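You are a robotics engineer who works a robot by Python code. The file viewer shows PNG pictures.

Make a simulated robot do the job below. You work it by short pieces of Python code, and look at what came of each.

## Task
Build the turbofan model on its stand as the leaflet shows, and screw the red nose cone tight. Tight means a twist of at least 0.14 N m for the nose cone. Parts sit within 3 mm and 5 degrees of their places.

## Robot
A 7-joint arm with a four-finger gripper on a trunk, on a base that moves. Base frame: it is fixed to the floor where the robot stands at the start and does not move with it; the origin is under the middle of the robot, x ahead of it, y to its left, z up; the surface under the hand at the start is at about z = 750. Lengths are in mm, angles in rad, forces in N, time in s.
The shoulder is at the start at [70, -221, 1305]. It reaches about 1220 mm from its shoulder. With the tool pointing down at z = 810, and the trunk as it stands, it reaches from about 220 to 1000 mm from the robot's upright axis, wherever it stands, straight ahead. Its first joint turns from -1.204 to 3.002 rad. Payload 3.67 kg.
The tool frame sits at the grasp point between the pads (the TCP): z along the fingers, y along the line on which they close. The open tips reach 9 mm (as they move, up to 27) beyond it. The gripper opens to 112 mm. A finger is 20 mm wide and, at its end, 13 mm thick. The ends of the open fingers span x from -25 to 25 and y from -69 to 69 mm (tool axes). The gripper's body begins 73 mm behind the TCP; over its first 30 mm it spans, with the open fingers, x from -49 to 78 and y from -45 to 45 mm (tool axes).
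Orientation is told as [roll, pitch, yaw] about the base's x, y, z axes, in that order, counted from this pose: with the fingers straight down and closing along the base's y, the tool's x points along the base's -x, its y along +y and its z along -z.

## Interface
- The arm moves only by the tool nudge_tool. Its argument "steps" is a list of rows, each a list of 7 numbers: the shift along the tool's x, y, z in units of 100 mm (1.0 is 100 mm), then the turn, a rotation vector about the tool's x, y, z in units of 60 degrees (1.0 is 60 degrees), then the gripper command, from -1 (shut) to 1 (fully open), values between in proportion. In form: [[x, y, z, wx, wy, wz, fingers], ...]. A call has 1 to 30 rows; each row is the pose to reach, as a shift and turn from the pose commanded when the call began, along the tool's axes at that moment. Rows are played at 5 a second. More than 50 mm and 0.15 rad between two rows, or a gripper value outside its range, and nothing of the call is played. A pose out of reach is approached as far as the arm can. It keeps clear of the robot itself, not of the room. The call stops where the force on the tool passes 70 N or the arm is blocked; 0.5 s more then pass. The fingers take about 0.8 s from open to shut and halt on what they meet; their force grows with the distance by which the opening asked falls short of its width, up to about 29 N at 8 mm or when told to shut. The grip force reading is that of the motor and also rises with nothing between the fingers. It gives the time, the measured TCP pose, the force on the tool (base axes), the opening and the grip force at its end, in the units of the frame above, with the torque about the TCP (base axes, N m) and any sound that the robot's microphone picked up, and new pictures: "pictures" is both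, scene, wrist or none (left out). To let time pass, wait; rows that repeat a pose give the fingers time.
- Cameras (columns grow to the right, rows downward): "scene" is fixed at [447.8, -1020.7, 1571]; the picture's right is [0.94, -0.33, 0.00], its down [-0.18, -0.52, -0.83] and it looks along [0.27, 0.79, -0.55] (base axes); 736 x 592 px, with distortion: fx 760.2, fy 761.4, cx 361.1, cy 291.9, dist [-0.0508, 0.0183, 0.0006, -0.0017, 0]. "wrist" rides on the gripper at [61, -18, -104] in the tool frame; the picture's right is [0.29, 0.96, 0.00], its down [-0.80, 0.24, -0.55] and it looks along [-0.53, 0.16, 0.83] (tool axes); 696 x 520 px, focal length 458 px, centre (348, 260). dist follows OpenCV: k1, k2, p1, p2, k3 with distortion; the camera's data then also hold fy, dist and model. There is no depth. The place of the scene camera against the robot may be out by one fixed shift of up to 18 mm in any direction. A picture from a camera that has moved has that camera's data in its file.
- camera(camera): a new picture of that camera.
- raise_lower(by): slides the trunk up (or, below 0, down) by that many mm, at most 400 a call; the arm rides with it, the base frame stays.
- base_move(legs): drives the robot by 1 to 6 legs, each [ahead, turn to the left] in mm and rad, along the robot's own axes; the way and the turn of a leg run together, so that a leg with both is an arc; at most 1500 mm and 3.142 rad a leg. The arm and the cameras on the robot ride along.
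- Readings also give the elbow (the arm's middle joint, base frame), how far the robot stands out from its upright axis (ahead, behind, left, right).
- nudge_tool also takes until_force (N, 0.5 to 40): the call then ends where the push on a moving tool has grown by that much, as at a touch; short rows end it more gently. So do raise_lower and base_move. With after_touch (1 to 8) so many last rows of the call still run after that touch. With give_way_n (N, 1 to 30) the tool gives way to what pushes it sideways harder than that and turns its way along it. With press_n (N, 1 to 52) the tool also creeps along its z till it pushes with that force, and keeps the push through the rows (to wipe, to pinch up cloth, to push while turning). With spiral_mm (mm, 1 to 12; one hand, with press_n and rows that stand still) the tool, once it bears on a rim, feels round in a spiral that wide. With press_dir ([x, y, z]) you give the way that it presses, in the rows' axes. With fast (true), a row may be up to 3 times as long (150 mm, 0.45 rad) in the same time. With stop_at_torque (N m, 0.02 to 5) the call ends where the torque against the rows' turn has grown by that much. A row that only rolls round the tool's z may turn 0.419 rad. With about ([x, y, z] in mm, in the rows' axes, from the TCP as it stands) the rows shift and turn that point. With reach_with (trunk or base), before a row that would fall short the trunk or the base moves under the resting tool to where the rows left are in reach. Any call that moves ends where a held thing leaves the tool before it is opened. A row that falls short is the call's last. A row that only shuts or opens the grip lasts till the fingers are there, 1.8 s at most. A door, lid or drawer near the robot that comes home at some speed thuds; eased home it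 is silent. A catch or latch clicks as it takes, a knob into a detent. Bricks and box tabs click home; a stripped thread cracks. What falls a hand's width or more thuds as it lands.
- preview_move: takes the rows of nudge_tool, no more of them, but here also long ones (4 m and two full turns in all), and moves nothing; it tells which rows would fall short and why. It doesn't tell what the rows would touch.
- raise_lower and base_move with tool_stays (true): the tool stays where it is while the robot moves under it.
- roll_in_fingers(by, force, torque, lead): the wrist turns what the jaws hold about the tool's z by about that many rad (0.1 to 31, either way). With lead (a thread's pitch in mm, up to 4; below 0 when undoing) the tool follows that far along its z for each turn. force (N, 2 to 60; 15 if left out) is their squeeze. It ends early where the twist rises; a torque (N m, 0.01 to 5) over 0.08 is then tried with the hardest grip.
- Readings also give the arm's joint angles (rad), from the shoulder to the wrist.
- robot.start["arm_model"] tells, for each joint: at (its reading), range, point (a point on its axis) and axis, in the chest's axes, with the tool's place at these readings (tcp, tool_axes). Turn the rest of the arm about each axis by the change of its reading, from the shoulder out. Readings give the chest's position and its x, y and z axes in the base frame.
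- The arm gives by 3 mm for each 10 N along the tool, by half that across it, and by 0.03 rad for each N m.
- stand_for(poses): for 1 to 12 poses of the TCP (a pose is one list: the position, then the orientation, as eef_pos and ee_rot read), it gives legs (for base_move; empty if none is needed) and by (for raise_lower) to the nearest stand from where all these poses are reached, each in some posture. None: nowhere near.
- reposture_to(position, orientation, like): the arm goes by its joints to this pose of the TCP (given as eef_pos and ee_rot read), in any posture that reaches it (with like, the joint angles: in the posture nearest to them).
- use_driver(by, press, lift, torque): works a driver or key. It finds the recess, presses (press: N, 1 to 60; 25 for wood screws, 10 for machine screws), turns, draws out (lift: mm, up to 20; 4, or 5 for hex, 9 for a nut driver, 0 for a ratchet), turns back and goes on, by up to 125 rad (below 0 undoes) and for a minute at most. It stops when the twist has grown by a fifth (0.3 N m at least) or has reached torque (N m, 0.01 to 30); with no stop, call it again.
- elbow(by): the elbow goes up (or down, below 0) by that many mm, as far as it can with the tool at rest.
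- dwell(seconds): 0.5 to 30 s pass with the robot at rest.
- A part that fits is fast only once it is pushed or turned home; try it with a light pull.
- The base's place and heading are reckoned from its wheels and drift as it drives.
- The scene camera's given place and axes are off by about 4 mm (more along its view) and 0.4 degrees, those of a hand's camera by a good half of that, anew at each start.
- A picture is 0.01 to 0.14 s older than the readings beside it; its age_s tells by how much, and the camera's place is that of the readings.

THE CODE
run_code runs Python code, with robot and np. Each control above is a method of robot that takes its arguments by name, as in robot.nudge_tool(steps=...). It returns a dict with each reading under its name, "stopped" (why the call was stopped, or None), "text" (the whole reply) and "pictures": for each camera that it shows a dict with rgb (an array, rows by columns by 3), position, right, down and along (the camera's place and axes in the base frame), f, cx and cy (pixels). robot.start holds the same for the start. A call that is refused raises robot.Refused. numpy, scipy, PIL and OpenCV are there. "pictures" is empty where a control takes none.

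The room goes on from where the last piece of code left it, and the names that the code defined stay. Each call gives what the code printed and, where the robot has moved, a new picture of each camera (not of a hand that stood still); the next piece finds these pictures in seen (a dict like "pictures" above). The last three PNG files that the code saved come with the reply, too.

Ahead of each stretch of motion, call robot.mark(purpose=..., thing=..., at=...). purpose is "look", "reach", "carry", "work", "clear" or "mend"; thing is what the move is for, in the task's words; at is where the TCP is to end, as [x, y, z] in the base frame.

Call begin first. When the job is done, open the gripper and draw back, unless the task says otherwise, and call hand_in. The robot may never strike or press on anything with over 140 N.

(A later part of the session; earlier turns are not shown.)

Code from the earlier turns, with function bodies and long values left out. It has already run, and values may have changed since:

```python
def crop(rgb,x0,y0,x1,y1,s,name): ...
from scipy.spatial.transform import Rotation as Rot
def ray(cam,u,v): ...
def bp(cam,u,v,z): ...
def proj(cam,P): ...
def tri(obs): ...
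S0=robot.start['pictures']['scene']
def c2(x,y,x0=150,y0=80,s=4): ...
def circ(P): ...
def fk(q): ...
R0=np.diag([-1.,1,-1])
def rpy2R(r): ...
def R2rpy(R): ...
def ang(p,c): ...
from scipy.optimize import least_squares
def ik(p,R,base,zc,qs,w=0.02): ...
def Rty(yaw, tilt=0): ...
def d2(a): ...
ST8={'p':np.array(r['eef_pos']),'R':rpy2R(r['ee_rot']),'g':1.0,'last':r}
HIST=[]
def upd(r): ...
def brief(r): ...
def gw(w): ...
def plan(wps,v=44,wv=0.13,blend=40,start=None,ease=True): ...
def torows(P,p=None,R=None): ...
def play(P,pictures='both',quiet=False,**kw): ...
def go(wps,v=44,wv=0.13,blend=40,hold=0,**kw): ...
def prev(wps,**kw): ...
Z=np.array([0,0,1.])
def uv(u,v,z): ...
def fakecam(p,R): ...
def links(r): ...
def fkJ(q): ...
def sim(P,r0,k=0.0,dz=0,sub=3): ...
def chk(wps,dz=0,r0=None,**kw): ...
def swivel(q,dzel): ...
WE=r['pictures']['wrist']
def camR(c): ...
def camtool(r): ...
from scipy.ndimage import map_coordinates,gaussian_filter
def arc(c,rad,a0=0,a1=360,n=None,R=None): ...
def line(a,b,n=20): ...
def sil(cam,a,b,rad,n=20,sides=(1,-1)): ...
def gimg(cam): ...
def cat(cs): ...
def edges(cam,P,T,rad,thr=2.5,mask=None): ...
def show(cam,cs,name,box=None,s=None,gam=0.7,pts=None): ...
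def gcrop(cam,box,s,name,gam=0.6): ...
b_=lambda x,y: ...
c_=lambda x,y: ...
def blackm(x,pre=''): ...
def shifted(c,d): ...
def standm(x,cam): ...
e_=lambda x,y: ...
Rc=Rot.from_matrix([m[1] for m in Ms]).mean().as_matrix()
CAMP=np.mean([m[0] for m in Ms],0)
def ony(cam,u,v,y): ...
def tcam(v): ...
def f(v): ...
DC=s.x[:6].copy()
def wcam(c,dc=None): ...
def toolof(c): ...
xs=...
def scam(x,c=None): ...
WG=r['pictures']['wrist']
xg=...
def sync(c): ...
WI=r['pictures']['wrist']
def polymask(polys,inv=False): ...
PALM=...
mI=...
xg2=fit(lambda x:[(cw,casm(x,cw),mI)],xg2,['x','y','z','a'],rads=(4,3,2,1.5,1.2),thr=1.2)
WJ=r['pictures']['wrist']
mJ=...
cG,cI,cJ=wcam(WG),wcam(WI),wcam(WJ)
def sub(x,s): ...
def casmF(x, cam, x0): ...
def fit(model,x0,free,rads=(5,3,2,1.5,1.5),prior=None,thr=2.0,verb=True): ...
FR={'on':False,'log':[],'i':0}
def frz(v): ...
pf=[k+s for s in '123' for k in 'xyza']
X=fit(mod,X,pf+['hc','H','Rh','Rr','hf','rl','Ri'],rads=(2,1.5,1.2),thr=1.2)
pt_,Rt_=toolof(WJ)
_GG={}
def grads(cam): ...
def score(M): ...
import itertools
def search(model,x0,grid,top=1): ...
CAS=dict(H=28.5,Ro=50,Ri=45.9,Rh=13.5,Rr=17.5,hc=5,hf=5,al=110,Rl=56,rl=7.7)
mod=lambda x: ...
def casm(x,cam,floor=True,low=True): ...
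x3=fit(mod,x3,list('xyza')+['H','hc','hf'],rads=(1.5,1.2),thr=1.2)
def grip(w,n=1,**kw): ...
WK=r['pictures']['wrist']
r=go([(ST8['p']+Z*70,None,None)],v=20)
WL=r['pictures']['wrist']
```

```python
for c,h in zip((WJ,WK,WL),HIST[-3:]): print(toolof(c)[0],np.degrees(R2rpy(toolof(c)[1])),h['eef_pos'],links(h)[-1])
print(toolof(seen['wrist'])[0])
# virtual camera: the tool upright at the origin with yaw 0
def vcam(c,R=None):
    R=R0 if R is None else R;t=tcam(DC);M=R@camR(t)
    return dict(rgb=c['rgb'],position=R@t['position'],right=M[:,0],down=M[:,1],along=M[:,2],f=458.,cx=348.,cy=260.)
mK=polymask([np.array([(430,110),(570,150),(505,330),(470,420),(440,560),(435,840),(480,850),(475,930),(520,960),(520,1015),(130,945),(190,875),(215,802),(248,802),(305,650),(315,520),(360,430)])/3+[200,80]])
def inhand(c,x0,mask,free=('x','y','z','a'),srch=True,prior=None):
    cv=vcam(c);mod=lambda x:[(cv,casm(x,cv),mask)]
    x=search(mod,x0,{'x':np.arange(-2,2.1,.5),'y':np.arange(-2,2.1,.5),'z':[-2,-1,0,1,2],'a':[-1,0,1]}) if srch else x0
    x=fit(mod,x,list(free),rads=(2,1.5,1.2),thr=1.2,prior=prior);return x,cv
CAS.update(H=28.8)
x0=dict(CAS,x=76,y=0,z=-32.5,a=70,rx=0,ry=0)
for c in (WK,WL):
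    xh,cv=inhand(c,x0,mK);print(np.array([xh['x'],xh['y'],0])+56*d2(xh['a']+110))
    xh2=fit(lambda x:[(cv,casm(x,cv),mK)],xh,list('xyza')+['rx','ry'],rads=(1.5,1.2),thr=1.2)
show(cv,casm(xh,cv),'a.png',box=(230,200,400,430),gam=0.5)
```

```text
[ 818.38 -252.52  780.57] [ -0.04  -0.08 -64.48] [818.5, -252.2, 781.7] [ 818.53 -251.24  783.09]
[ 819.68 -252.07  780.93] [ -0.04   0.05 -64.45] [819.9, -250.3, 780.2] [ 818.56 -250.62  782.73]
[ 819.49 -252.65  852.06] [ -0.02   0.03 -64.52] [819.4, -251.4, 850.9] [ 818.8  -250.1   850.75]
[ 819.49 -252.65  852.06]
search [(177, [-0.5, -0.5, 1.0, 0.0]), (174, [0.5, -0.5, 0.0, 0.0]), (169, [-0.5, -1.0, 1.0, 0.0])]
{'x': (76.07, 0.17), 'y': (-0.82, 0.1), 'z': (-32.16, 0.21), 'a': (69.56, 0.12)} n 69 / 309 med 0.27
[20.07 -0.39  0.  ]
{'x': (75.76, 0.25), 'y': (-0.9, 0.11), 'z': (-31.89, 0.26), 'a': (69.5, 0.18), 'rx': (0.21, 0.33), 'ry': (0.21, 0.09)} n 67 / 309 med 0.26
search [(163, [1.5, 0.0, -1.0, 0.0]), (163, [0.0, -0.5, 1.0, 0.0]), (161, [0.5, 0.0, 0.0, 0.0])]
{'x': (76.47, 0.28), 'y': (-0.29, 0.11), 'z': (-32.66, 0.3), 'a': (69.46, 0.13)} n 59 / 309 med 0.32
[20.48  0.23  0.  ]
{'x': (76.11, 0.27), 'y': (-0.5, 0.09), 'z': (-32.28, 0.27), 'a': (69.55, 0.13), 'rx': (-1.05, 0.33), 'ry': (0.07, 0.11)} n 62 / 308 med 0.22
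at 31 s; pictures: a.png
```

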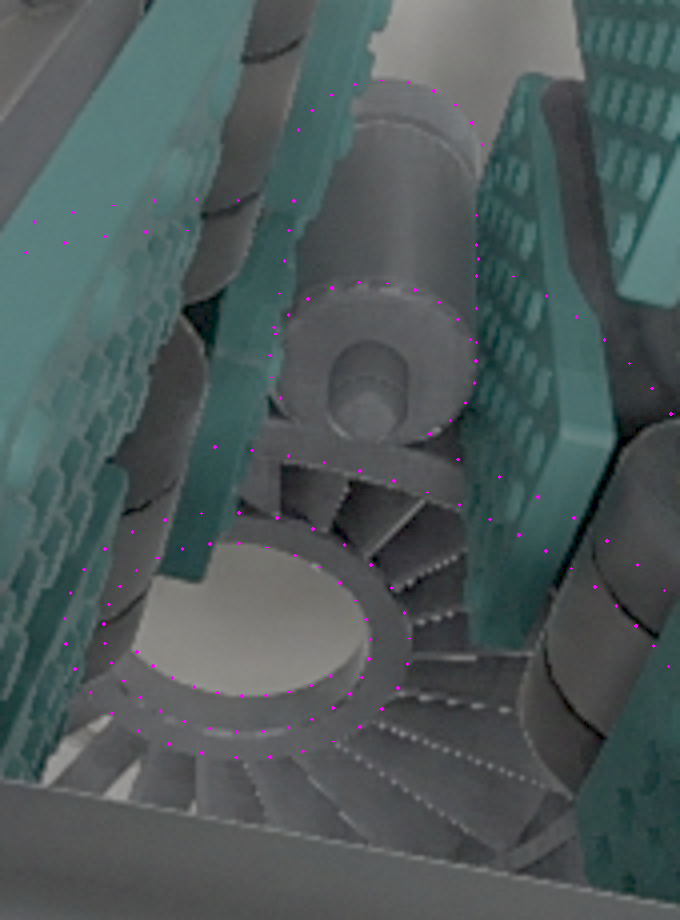

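```python
TM=CAMP+DC[:3];TMR=Rot.from_rotvec(np.radians(DC[3:6])).as_matrix()@Rc
Ms=[camtool(h) for h in [robot.start]+HIST if 'wrist' in h['pictures']]
print(np.mean([m[0] for m in Ms],0),np.std([m[0] for m in Ms],0),len(Ms),TM)
NM=np.clip(np.mean([m[0] for m in Ms],0),[60.5,-18.5,-104.5],[61.5,-17.5,-103.5]);NMR=Rot.from_matrix([m[1] for m in Ms]).mean().as_matrix()
def meas(r):
    ps=[np.array(r['eef_pos'])];Rs_=[rpy2R(r['ee_rot'])]
    if 'wrist' in r['pictures']:
        c=r['pictures']['wrist'];Rt=Rot.from_matrix(camR(c)@NMR.T).as_matrix();ps.append(np.array(c['position'])-Rt@NM);Rs_.append(Rt)
    return np.mean(ps,0),Rot.from_matrix(Rs_).mean().as_matrix(),len(ps)
def fuse(r,p,R,dist=0,reset=False):
    pm,Rm,n=meas(r);ST8['last']=r;HIST.append(r)
    dp=pm-p;dr=Rot.from_matrix(Rm@R.T).as_rotvec();ST8['inn']=(dp,np.degrees(dr))
    F=np.linalg.norm(r['ft_force'])
    if reset or r['stopped'] or (np.linalg.norm(dp)>3.5 and F<2.5): ST8['vp']=100;ST8['vr']=1
    ST8['vp']+=0.15**2+ST8['vr']*dist**2*(ST8['vr']<1e-3)+(0.001*dist)**2;ST8['vr']+=0.0003**2
    if F<2.5 or ST8['vp']>50:
        mp=0.75**2/n+0.2**2;k=ST8['vp']/(ST8['vp']+mp);p=p+k*dp;ST8['vp']*=1-k
        mr=0.0012**2/n+0.0005**2;k=ST8['vr']/(ST8['vr']+mr);R=Rot.from_rotvec(k*dr).as_matrix()@R;ST8['vr']*=1-k
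    ST8['p'],ST8['R']=p,Rot.from_matrix(R).as_matrix()
    if 'wrist' in r['pictures']:
        M=ST8['R']@TMR;ST8['cam']=dict(rgb=r['pictures']['wrist']['rgb'],position=ST8['p']+ST8['R']@TM,right=M[:,0],down=M[:,1],along=M[:,2],f=458.,cx=348.,cy=260.,p=ST8['p'].copy(),R=ST8['R'].copy());CAMS.append(ST8['cam'])
CAMS=[]
def brief(r):
    print('t',r['time'],'p',ST8['p'],'rpy',np.degrees(R2rpy(ST8['R'])),'inn',*ST8['inn'],'F',r['ft_force'],'T',r['ft_torque'],'w',r['grip_width'],'ff',r['finger_force'],'elb',r['elbow'],'q',r['joint angles'],'sh',r['chest position'][2])
    for l in r['text'].split('\n'):
        if not any(l.startswith(k) for k in('time','eef_pos','ee_rot','ft_force','ft_torque','grip_width','finger_force','joint angles','elbow:','trunk travel','robot x','stands out','chest','joints allow','stops so far')): print('   >',l)
def play(P,pictures='both',quiet=False,**kw):
    while P:
        p,R=ST8['p'],ST8['R'];n=min(30,len(P))
        for i in range(n):
            if Rot.from_matrix(R.T@P[i][1]).magnitude()>3.0: n=i;break
        C,P=P[:n],P[n:]
        r=robot.nudge_tool(steps=torows(C,p,R),pictures=('none' if P else pictures),**kw);ST8['g']=C[-1][2]
        fuse(r,C[-1][0],C[-1][1],np.linalg.norm(C[-1][0]-p),reset=('press_n' in kw or 'give_way_n' in kw))
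        if r['stopped']: break
    if not quiet: brief(r)
    return r
def grip(w,n=1,**kw):
    g=-1.0 if w is None else gw(w);kw.setdefault('pictures','wrist')
    r=robot.nudge_tool(steps=[[0,0,0,0,0,0,g]]*n,**kw);fuse(r,ST8['p'],ST8['R']);ST8['g']=g;brief(r);return r
def trunk(by,**kw):
    r=robot.raise_lower(by=float(by),**kw);r['pictures']=dict(robot.camera(camera='wrist')['pictures'])
    fuse(r,ST8['p']+(0 if kw.get('tool_stays') else by*Z),ST8['R'],abs(by));brief(r);return r
ms=[meas(h) for h in HIST[-3:]]
ST8['p']=np.mean([ms[0][0]+Z*70,ms[1][0]+Z*70,ms[2][0]],0);ST8['R']=Rot.from_matrix([m[1] for m in ms]).mean().as_matrix();ST8['vp']=0.35**2;ST8['vr']=0.0006**2
print(ST8['p'],np.degrees(R2rpy(ST8['R'])))
def Rz(a): return Rot.from_euler('z',a,degrees=True).as_matrix()
def toolfor(xh,c,a):
    yaw=a-xh['a'];return np.array(c,float)-Rz(yaw)@[xh['x'],xh['y'],xh['z']],Rty(yaw)
xh=dict(xh,x=76.2,y=-0.55,z=-32.3,a=69.5)
STD=np.array([xs['x'],xs['y'],xs['z']]);SA_=xs['a']
pT,RT=toolfor(xh,[STD[0],STD[1],1052],SA_);print(pT)
wp=[(np.array([875,-30,1075]),RT,None),(pT+Z*4,RT,None)]
o=chk(wp+[(pT-Z*259,RT,None)],blend=120)
print(np.array([x[1] for x in o])[::2].round())
```

```text
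[  60.81  -19.04 -104.36] [1.03 0.72 0.66] 11 [  61.8   -16.36 -104.57]
[ 818.87 -251.74  851.08] [ -0.05   0.   -64.5 ]
[ 994.2   280.75 1084.3 ]
23 rows; max elbow 1328.0 u,v 738 -412 | end 1234.0 811 -352 q [ 1.87  0.67  0.99  1.75 -1.39 -1.16  2.36] margins [0.62 0.59 1.45 0.23 1.13 0.22 0.64] err 0.0
[[ 453. -531. 1000.]
 [ 521. -525. 1047.]
 [ 586. -507. 1107.]
 [ 645. -474. 1174.]
 [ 697. -426. 1236.]
 [ 745. -361. 1285.]
 [ 787. -287. 1317.]
 [ 816. -221. 1328.]
 [ 836. -181. 1317.]
 [ 851. -165. 1290.]
 [ 864. -154. 1255.]
 [ 872. -146. 1234.]]
at 31 s; pictures: none, as the robot has not moved
```

```python
robot.mark(purpose="carry",thing="first grey casing",at=(pT-Z*259).tolist())
r=go(wp,blend=120);C1=ST8['cam']
cc=ST8['p']+ST8['R']@R0@[xh['x'],xh['y'],xh['z']]
show(C1,standm(xs,C1)+casm(dict(xh,x=cc[0],y=cc[1],z=cc[2],a=SA_),C1),'a.png',box=(100,0,600,460),s=2.5,pts=[STD+Z*243])
```

```text
t 34.6 p [ 994.34  281.42 1088.12] rpy [ -0.    -0.02 -56.76] inn [ 0.2   1.   -0.27] [-0.07 -0.04 -0.34] F [0.0, -0.6, -1.0] T [0.02, 0.03, 0.03] w 15.7 ff 28.8 elb [827.9, -168.3, 1346.3] q [2.152, 0.682, 1.121, 1.693, -1.141, -1.468, 2.281] sh 1124.7
at 35 s; pictures: scene, wrist, a.png
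```

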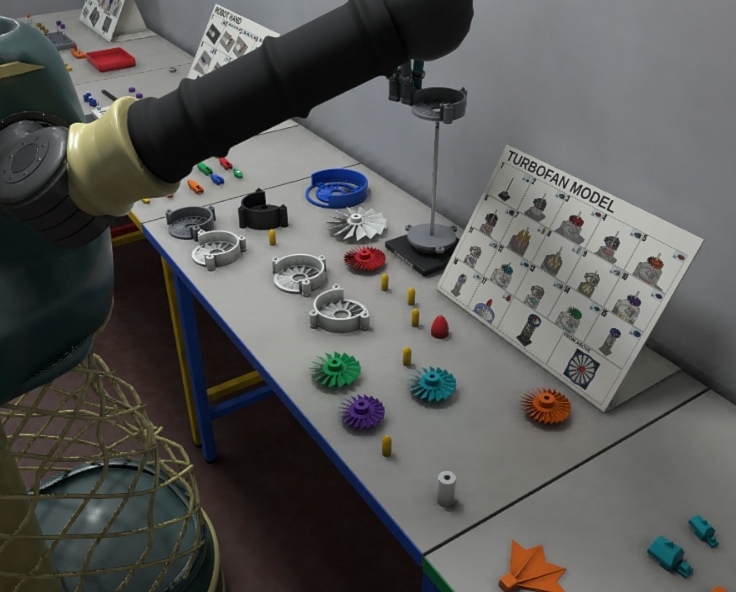

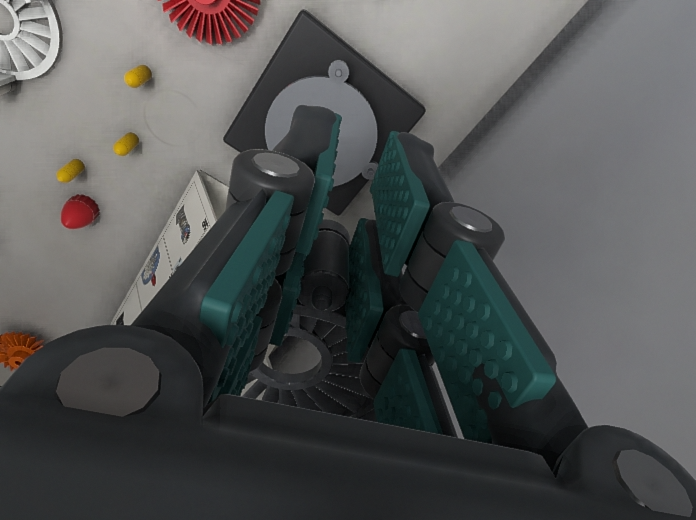

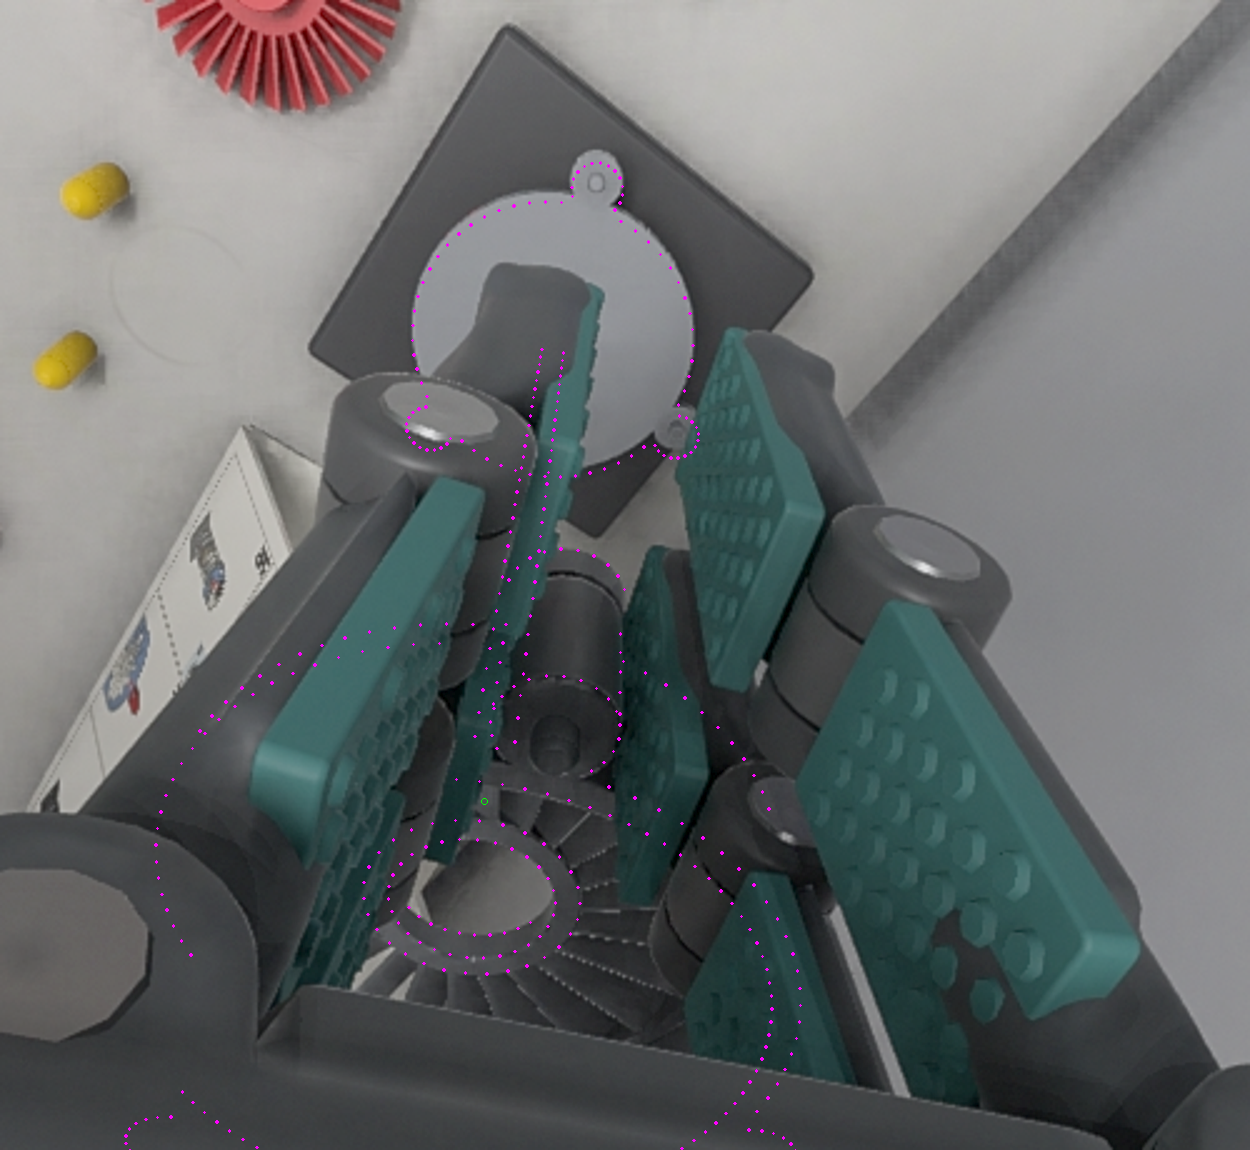

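```python
def mkcam(rgb,p,R,dc=np.zeros(6)):
    M=R@Rot.from_rotvec(np.radians(dc[3:6])).as_matrix()@TMR
    return dict(rgb=rgb,position=p+R@(TM+dc[:3]),right=M[:,0],down=M[:,1],along=M[:,2],f=458.,cx=348.,cy=260.,p=np.array(p),R=R)
def fuse(r,p,R,dist=0,reset=False):
    pm,Rm,n=meas(r);ST8['last']=r;HIST.append(r)
    dp=pm-p;dr=Rot.from_matrix(Rm@R.T).as_rotvec();ST8['inn']=(dp,np.degrees(dr))
    F=np.linalg.norm(r['ft_force'])
    if reset or r['stopped'] or (np.linalg.norm(dp)>3.5 and F<2.5): ST8['vp']=100;ST8['vr']=1
    ST8['vp']+=0.15**2+(0.0015*dist)**2;ST8['vr']+=0.0003**2
    if F<2.5 or ST8['vp']>50:
        mp=0.75**2/n+0.2**2;k=ST8['vp']/(ST8['vp']+mp);p=p+k*dp;ST8['vp']*=1-k
        mr=0.0012**2/n+0.002**2;k=ST8['vr']/(ST8['vr']+mr);R=Rot.from_rotvec(k*dr).as_matrix()@R;ST8['vr']*=1-k
    ST8['p'],ST8['R']=p,Rot.from_matrix(R).as_matrix();ST8['Rm']=Rm
    if 'wrist' in r['pictures']:
        ST8['cam']=mkcam(r['pictures']['wrist']['rgb'],p if F<2.5 else pm,Rm);CAMS.append(ST8['cam'])
C1=mkcam(C1['rgb'],C1['p'],meas(r)[1])
hE=[h for h in HIST if h['time']==16.3][0];pE,RE,_=meas(hE);CE=mkcam(WE['rgb'],pE,RE)
HANDL=[(265,105),(285,100),(345,110),(335,215),(330,222),(350,222),(368,218),(368,180),(392,128),(440,145),(460,200),(505,215),(505,255),(585,425),(560,470),(200,410),(130,325),(228,195),(228,155),(275,145),(290,105)]
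mOut=polymask([HANDL,PALM],inv=True)
def standm2(x,cam,shaft=True):
    cs=standm(x,cam)
    return cs if shaft else cs[:6]
mod=lambda x:[(C1,standm2(x,C1,False),mOut)]
x1=search(mod,dict(xs,Ro=50,rl=8.5),{'x':np.arange(-5,5.1,1),'y':np.arange(-5,5.1,1),'z':[-4,0,4,8]})
x1=fit(mod,x1,list('xyza'),rads=(2,1.5,1.2))
xE=fit(lambda x:[(CE,standm2(x,CE))],dict(xs,Ro=50,rl=8.5),list('xyza')+['tx','ty'],rads=(2,1.5,1.2),prior={'tx':(0,1),'ty':(0,1)})
def mod(x):
    dc=np.array([0,0,0,x['m0'],x['m1'],x['m2']]);a=mkcam(C1['rgb'],C1['p']+[x['a0'],x['a1'],x['a2']],C1['R'],dc);b=mkcam(CE['rgb'],CE['p']+[x['b0'],x['b1'],x['b2']],CE['R'],dc)
    return [(a,standm2(x,a,False),mOut),(b,standm2(x,b))]
ex={k+str(i):0. for k in 'mab' for i in range(3)}
xj=fit(mod,dict(xE,**ex),list('xyza')+list(ex),rads=(6,4,3,2,1.5,1.2),prior={k:(0,0.25 if k[0]=='m' else 0.6) for k in ex})
show(C1,standm2(x1,C1,False),'a.png')
```

```text
search [(194, [-2.0, 1.0, -4.0]), (191, [-3.0, 1.0, 0.0]), (191, [-3.0, 2.0, 0.0])]
{'x': (1033.15, 0.15), 'y': (218.55, 0.16), 'z': (792.91, 0.66), 'a': (12.9, 0.17)} n 55 / 90 med 0.18
{'x': (1035.73, 0.34), 'y': (217.01, 0.11), 'z': (792.52, 0.29), 'a': (12.86, 0.11), 'tx': (0.08, 0.95), 'ty': (0.19, 0.32)} n 146 / 150 med 0.13
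{'x': (1034.77, 1.57), 'y': (217.87, 1.34), 'z': (793.69, 0.84), 'a': (13.02, 0.25), 'm0': (-0.1, 0.17), 'm1': (-0.16, 0.1), 'm2': (-0.09, 0.2), 'a0': (0.27, 0.8), 'a1': (-0.24, 0.61), 'a2': (0.14, 0.56), 'b0': (-1.34, 1.26), 'b1': (0.24, 0.61), 'b2': (-0.14, 0.56)} n 207 / 240 med 0.15
at 35 s; pictures: a.png
```

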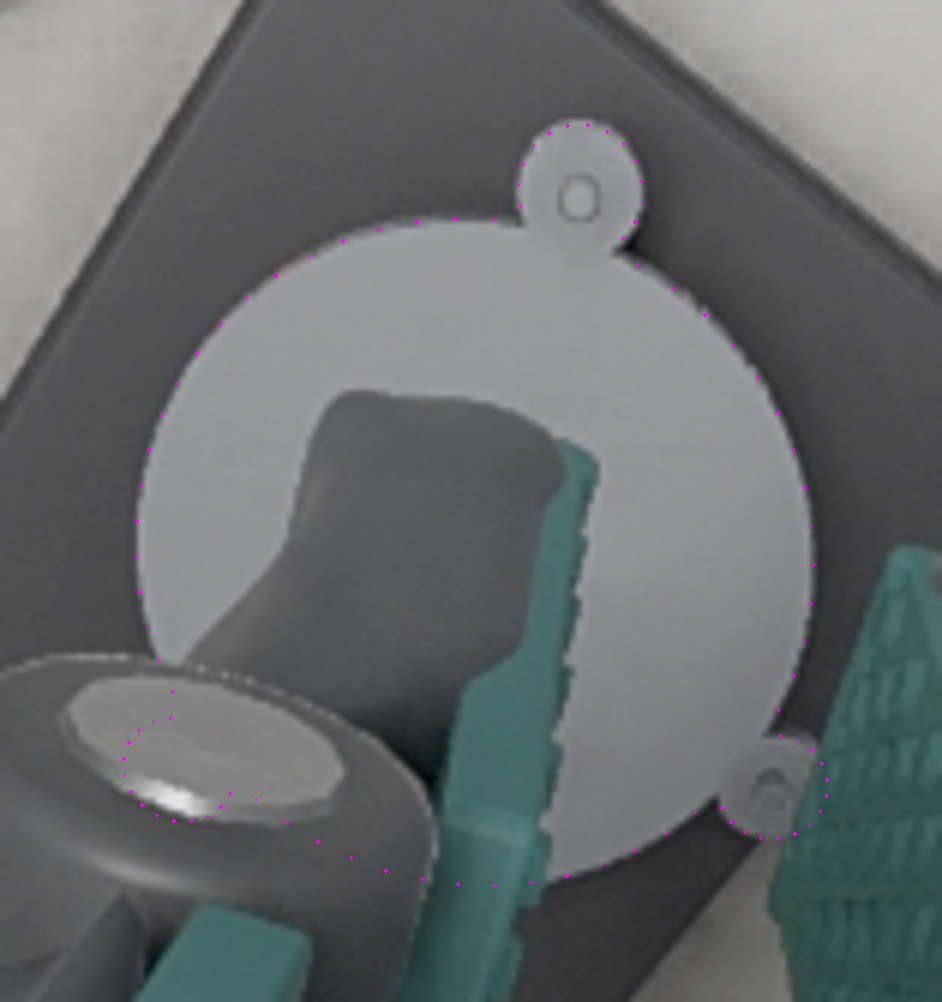

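```python
STD=np.array([1034.5,218.0,793.3]);SA_=12.9
pT,RT=toolfor(xh,STD+Z*25,SA_)
r=go([(pT,RT,None)],v=11);C2=ST8['cam']
def heldpose(xh,c):
    cc=c['p']+c['R']@R0@[xh['x'],xh['y'],xh['z']];e=np.degrees(R2rpy(c['R']));return dict(xh,x=cc[0],y=cc[1],z=cc[2],a=xh['a']+e[2],rx=0,ry=0)
xs=dict(xs,x=STD[0],y=STD[1],z=STD[2],a=SA_,Ro=50,rl=8.5,tx=0,ty=0,rs=3.9)
show(C2,standm(xs,C2),'a.png',box=(200,100,450,430),s=4)
gcrop(C2,(200,100,450,430),4,'b.png')
```

```text
t 39.8 p [993.24 281.36 850.45] rpy [ -0.01  -0.01 -56.6 ] inn [ 0.43 -1.04 -0.29] [-0.17  0.04  0.06] F [-0.2, -0.3, -0.4] T [0.02, 0.05, 0.02] w 15.7 ff 29.2 elb [863.4, -144.9, 1246.4] q [1.909, 0.674, 0.998, 1.756, -1.361, -1.185, 2.353] sh 1124.3
at 40 s; pictures: scene, wrist, a.png, b.png
```

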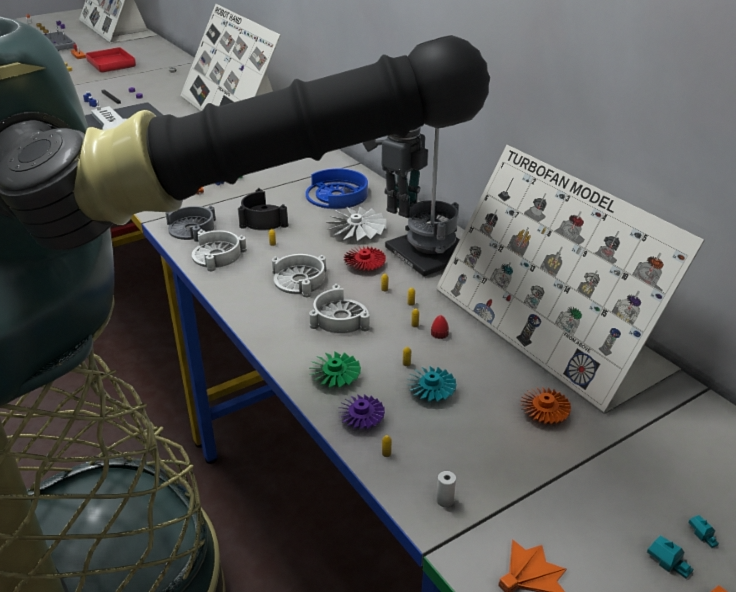

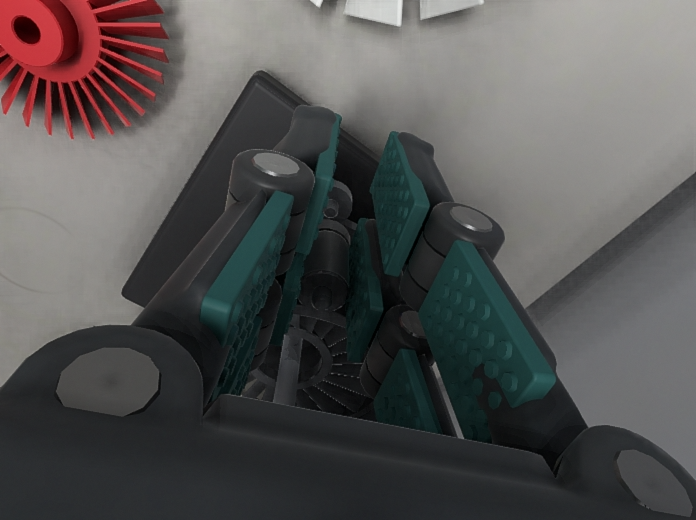

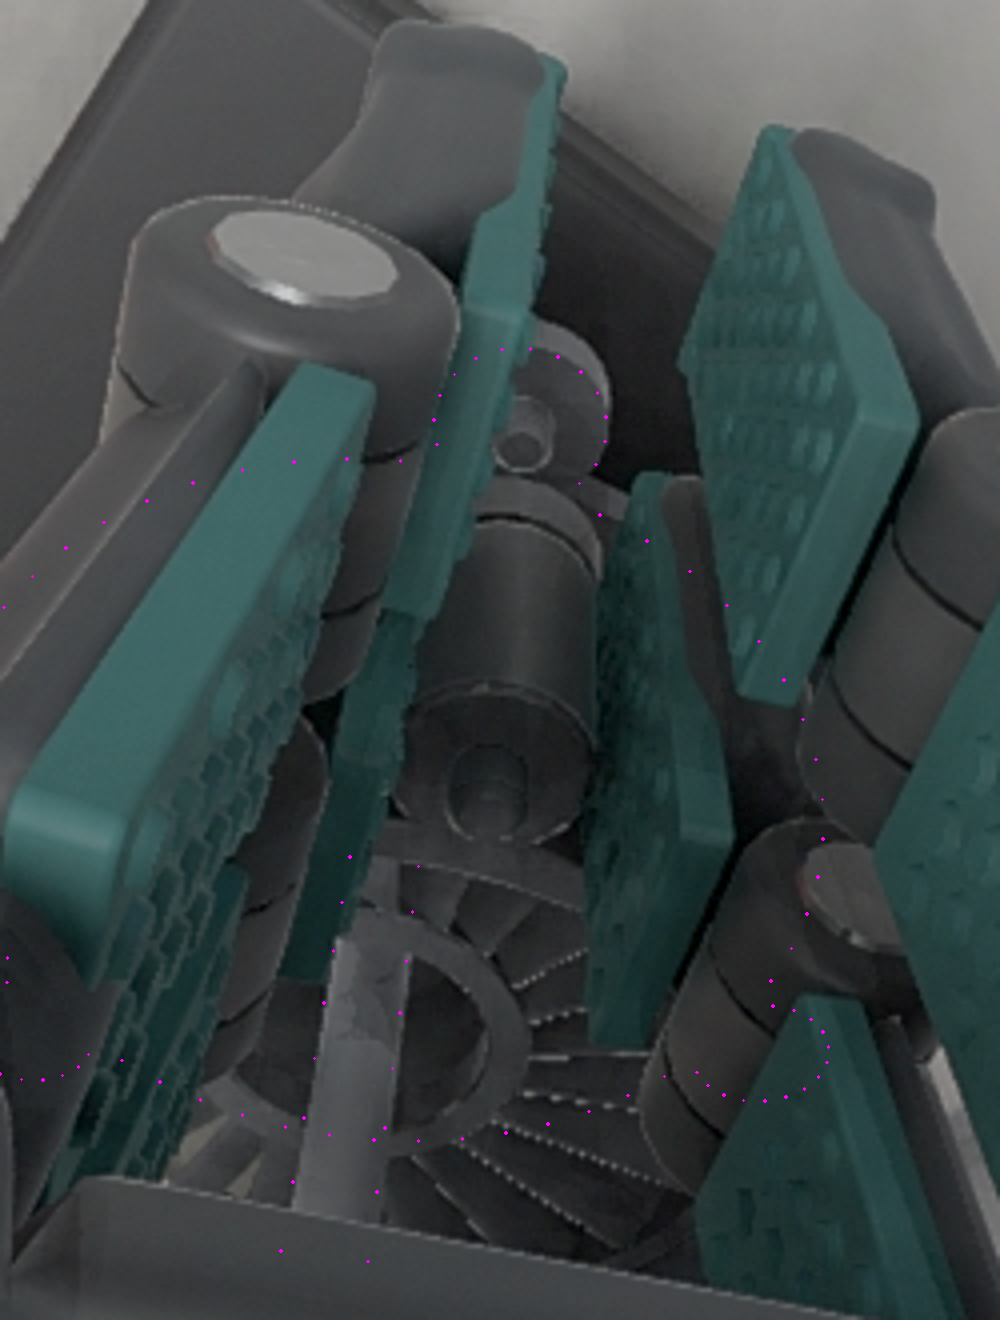

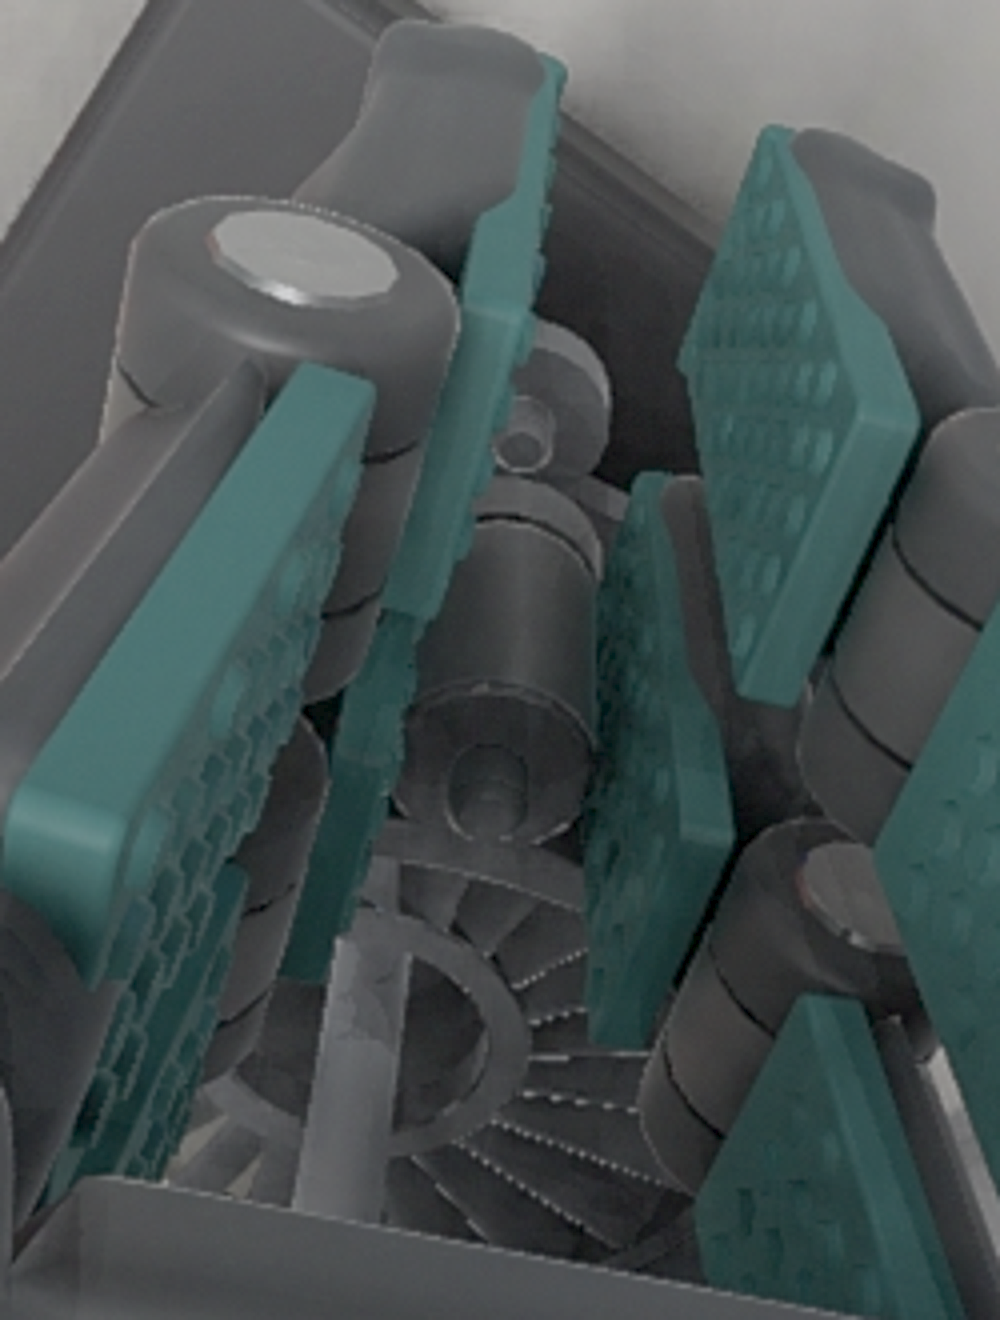

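```python
def seatm(x,cam,rl=8.5):
    c=np.array([x['x'],x['y'],x['z']]);b=x['a']+110
    return [arc(c+56*d2(b),rl,b-125,b+30,24),arc(c+56*d2(b),2.5,b-100,b+60,8)]+sil(cam,c+Z*15,c+Z*70,3.9,16)
mS=polymask([np.array(p)/4+[200,100] for p in ([(545,300),(680,330),(660,460),(600,478),(500,470),(520,380)],[(325,950),(430,965),(400,1210),(280,1195)])])
x2=fit(lambda x:[(C2,seatm(x,C2),mS)],xs,list('xyza'),rads=(2.5,1.5,1.2),prior={'z':(793.3,0.6),'a':(12.9,0.15)},thr=1.2)
hp=heldpose(xh,C2);print({k:round(hp[k],2) for k in 'xyza'})
d=np.array([x2['x']-hp['x'],x2['y']-hp['y'],0]);print(d,x2['a']-hp['a'])
show(C2,seatm(x2,C2),'a.png',box=(260,160,380,410),s=5)
Rn=Rty(np.degrees(R2rpy(ST8['R']))[2]+x2['a']-hp['a'])
pS=np.array([x2['x'],x2['y'],x2['z']])-Rn@R0@[xh['x'],xh['y'],xh['z']];print(pS)
r=go([(pS+Z*10,Rn,None)],v=5,pictures='none');
r=go([(pS-Z*1.5,Rn,None)],v=1.5,until_force=4);C3=ST8['cam'];print('above seat',ST8['p']-pS)
gcrop(C3,(200,100,450,430),4,'b.png');gcrop(r['pictures']['scene'],(385,160,480,280),9,'c.png')
```

```text
{'x': (1034.59, 0.2), 'y': (218.43, 0.23), 'z': (793.3, 0.59), 'a': (13.1, 0.14)} n 38 / 64 med 0.22
{'x': np.float64(1034.77), 'y': np.float64(217.39), 'z': np.float64(818.31), 'a': np.float64(12.96)}
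[-0.18  1.04  0.  ] 0.14567527847190753
[992.93 282.24 825.6 ]
t 41.1 p [993.09 282.48 835.91] rpy [ -0.01  -0.01 -56.46] inn [0.67 0.96 1.3 ] [-0.16  0.03 -0.1 ] F [-0.9, 0.4, -0.7] T [0.02, 0.05, 0.01] w 15.7 ff 28.3 elb [869.8, -141.7, 1244.3] q [1.897, 0.665, 0.984, 1.751, -1.368, -1.164, 2.356] sh 1124.3
t 43.3 p [992.93 282.24 824.1 ] rpy [  0.     0.   -56.45] inn [ 0.8  -0.19  0.58] [-0.12 -0.03 -0.09] F [-0.8, 1.0, 2.2] T [0.03, -0.01, -0.01] w 15.7 ff 28.8 elb [871.5, -139.9, 1239.7] q [1.888, 0.66, 0.974, 1.749, -1.377, -1.148, 2.358] sh 1124.4
above seat [ 0.   0.  -1.5]
at 43 s; pictures: scene, wrist, a.png, b.png, c.png
```

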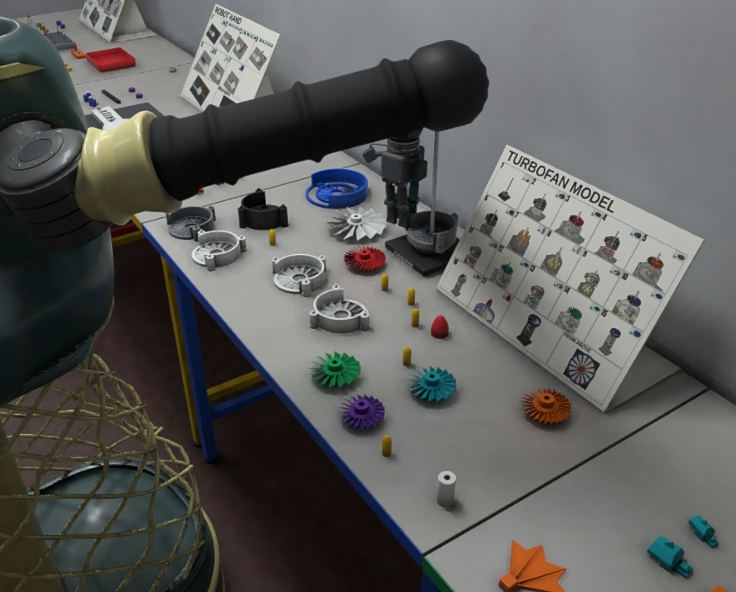

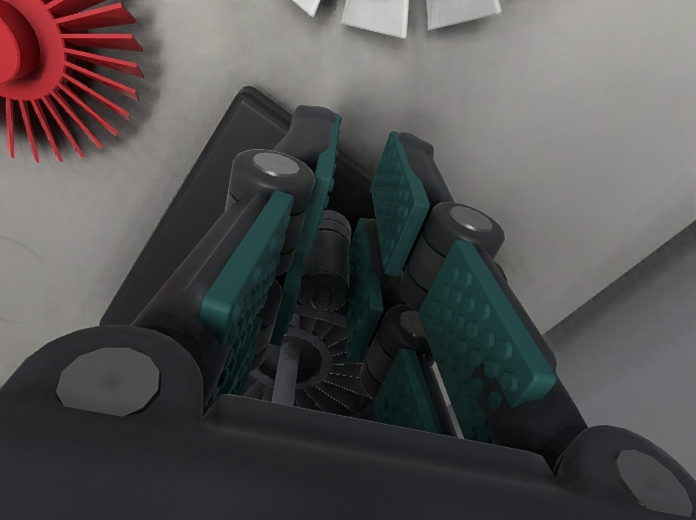

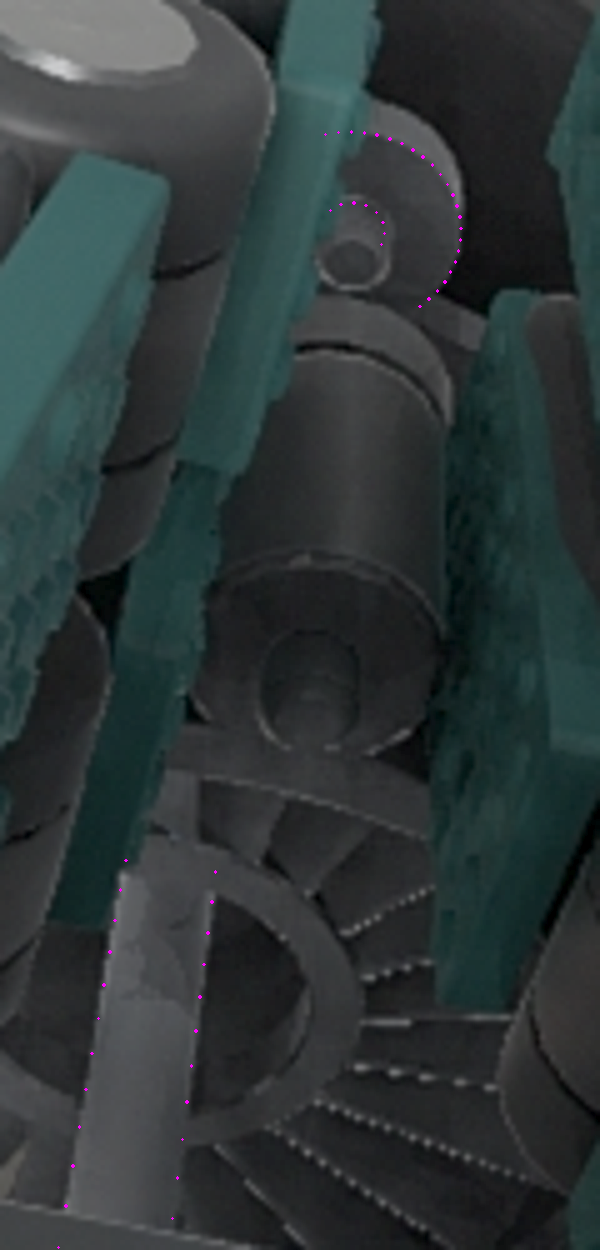

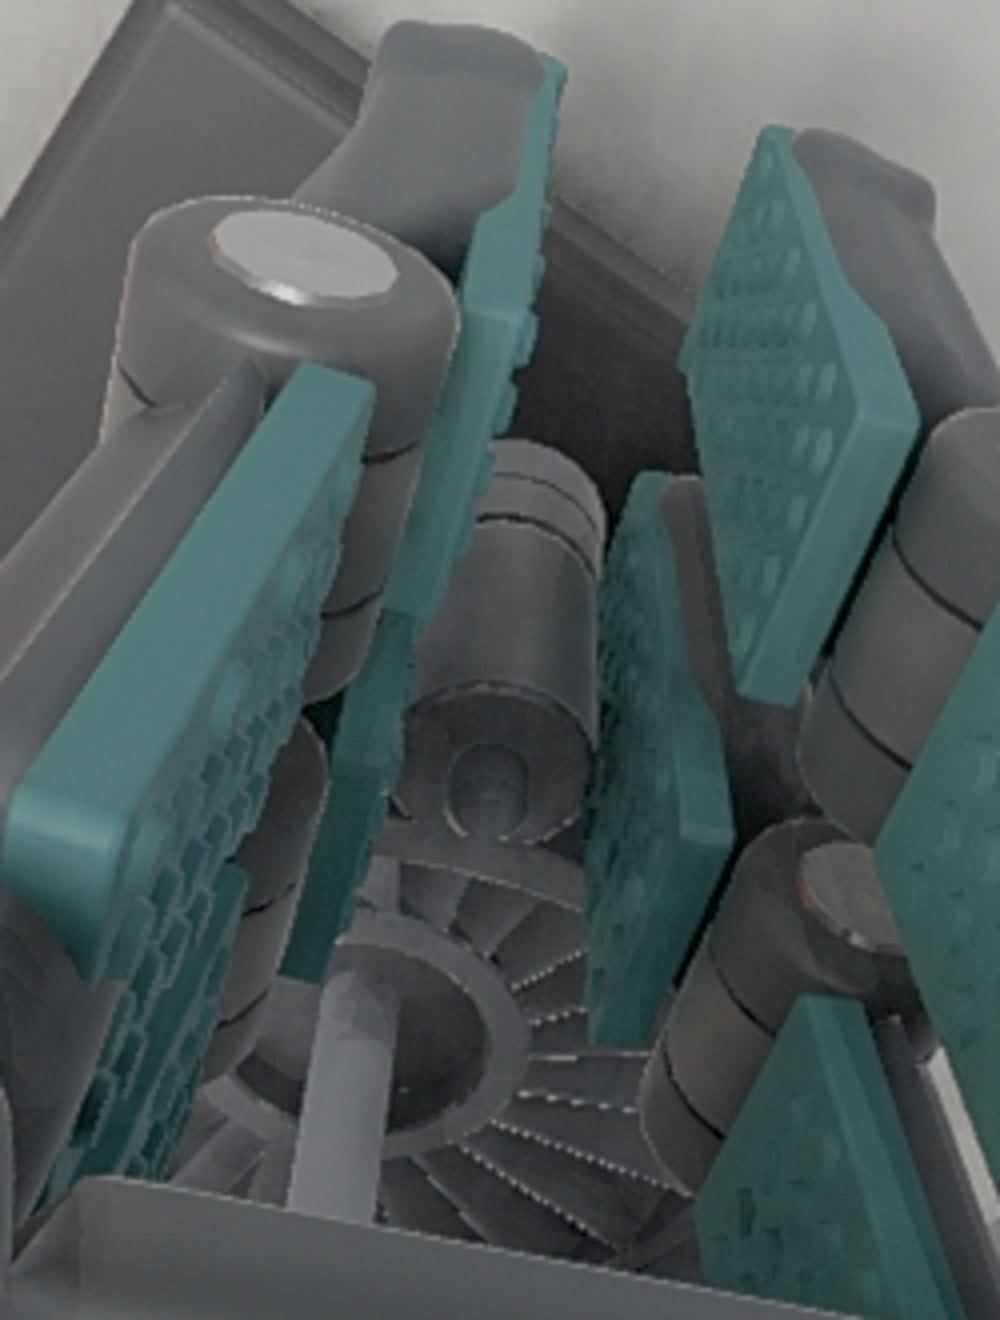

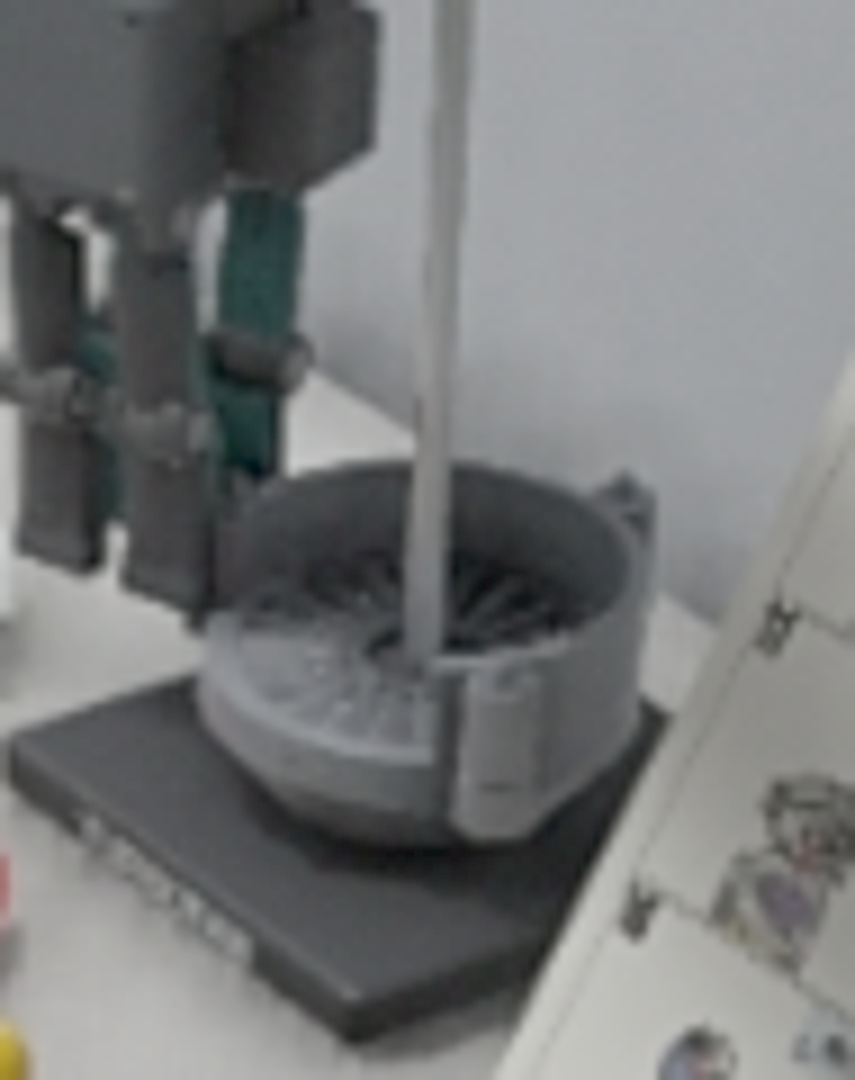

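```python
def rotm(x,cam,disc=True):
    Rp=Rot.from_rotvec(np.radians([x.get('rx',0),x.get('ry',0),0])).as_matrix()
    c=np.array([x['x'],x['y'],x['z']]);w=Rp.T@(np.array(cam['position'])-c);aw=np.degrees(np.arctan2(w[1],w[0]))
    cs=[arc(Z*0,x['rh'],n=40),arc(Z*0,x['rb'],n=20)]
    if disc: cs+=[arc(-Z*x['hh'],x['rh'],aw-70,aw+70,16),arc(-Z*x['hh'],x['rd'],aw-110,aw+110,30)]
    return [(P@Rp.T+c,T@Rp.T) for P,T in cs]
ROT=dict(rh=11.5,rb=4.5,hh=9,rd=20)
cL=wcam(WL)
xt=dict(ROT,x=863,y=-176.8,z=777.6)
for c in (cI,cL,cG):
    mod=lambda x:[(c,rotm(x,c))]
    x=search(mod,xt,{'x':np.arange(-2,2.1,.5),'y':np.arange(-2,2.1,.5),'rh':[-1,-.5,0,.5,1]})
    x=search(mod,x,{'hh':np.arange(-3,4,.5),'rd':np.arange(-3,3.1,.5)})
    x=fit(mod,x,['x','y','rh','rb','hh','rd'],rads=(2,1.5,1.2))
    if c is cI: show(c,rotm(x,c),'a.png')
print(bp(C2,26,29,777.6))
xr=dict(x,x=892,y=226);xr['x'],xr['y']=bp(C2,26,29,777.6)[:2]
mod=lambda x:[(C2,rotm(x,C2))]
xr=search(mod,xr,{'hh':np.arange(-3,4,.5),'rd':np.arange(-3,3.1,.5)});xr=fit(mod,xr,['x','y','rh','rb','hh','rd'],rads=(2,1.5,1.2));show(C2,rotm(xr,C2),'b.png',box=(0,0,180,150))
gcrop(S0,(335,235,395,280),16,'c.png')
```

```text
search [(251, [-0.5, -0.5, 0.5]), (246, [0.0, -0.5, 0.5]), (237, [-0.5, 0.0, 0.5])]
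search [(278, [1.5, -0.5]), (275, [1.0, -0.5]), (271, [0.5, -0.5])]
{'x': (862.89, 0.03), 'y': (-177.38, 0.02), 'rh': (11.94, 0.02), 'rb': (4.33, 0.03), 'hh': (10.85, 0.12), 'rd': (19.46, 0.05)} n 88 / 106 med 0.15
search [(292, [0.5, 0.0, 0.5]), (288, [0.5, -0.5, 0.5]), (274, [0.0, 0.0, 0.0])]
search [(319, [2.0, -0.5]), (319, [1.5, -0.5]), (315, [2.0, 0.0])]
{'x': (863.72, 0.04), 'y': (-176.97, 0.03), 'rh': (11.9, 0.03), 'rb': (4.38, 0.04), 'hh': (11.02, 0.17), 'rd': (20.09, 0.06)} n 103 / 106 med 0.17
search [(235, [0.0, 0.5, 0.0]), (233, [-0.5, 0.5, 0.5]), (228, [-0.5, 0.0, 0.5])]
search [(250, [3.5, -0.5]), (250, [3.0, -0.5]), (250, [2.0, -0.5])]
{'x': (862.92, 0.04), 'y': (-176.67, 0.04), 'rh': (11.79, 0.04), 'rb': (4.4, 0.04), 'hh': (11.02, 0.24), 'rd': (19.63, 0.08)} n 77 / 106 med 0.19
[889.85 223.37 777.6 ]
search [(214, [0.5, 0.0]), (209, [0.0, 0.0]), (209, [1.0, 0.0])]
{'x': (890.16, 0.04), 'y': (223.25, 0.05), 'rh': (12.03, 0.06), 'rb': (4.33, 0.03), 'hh': (10.8, 0.15), 'rd': (19.67, 0.08)} n 62 / 106 med 0.17
at 43 s; pictures: a.png, b.png, c.png
```

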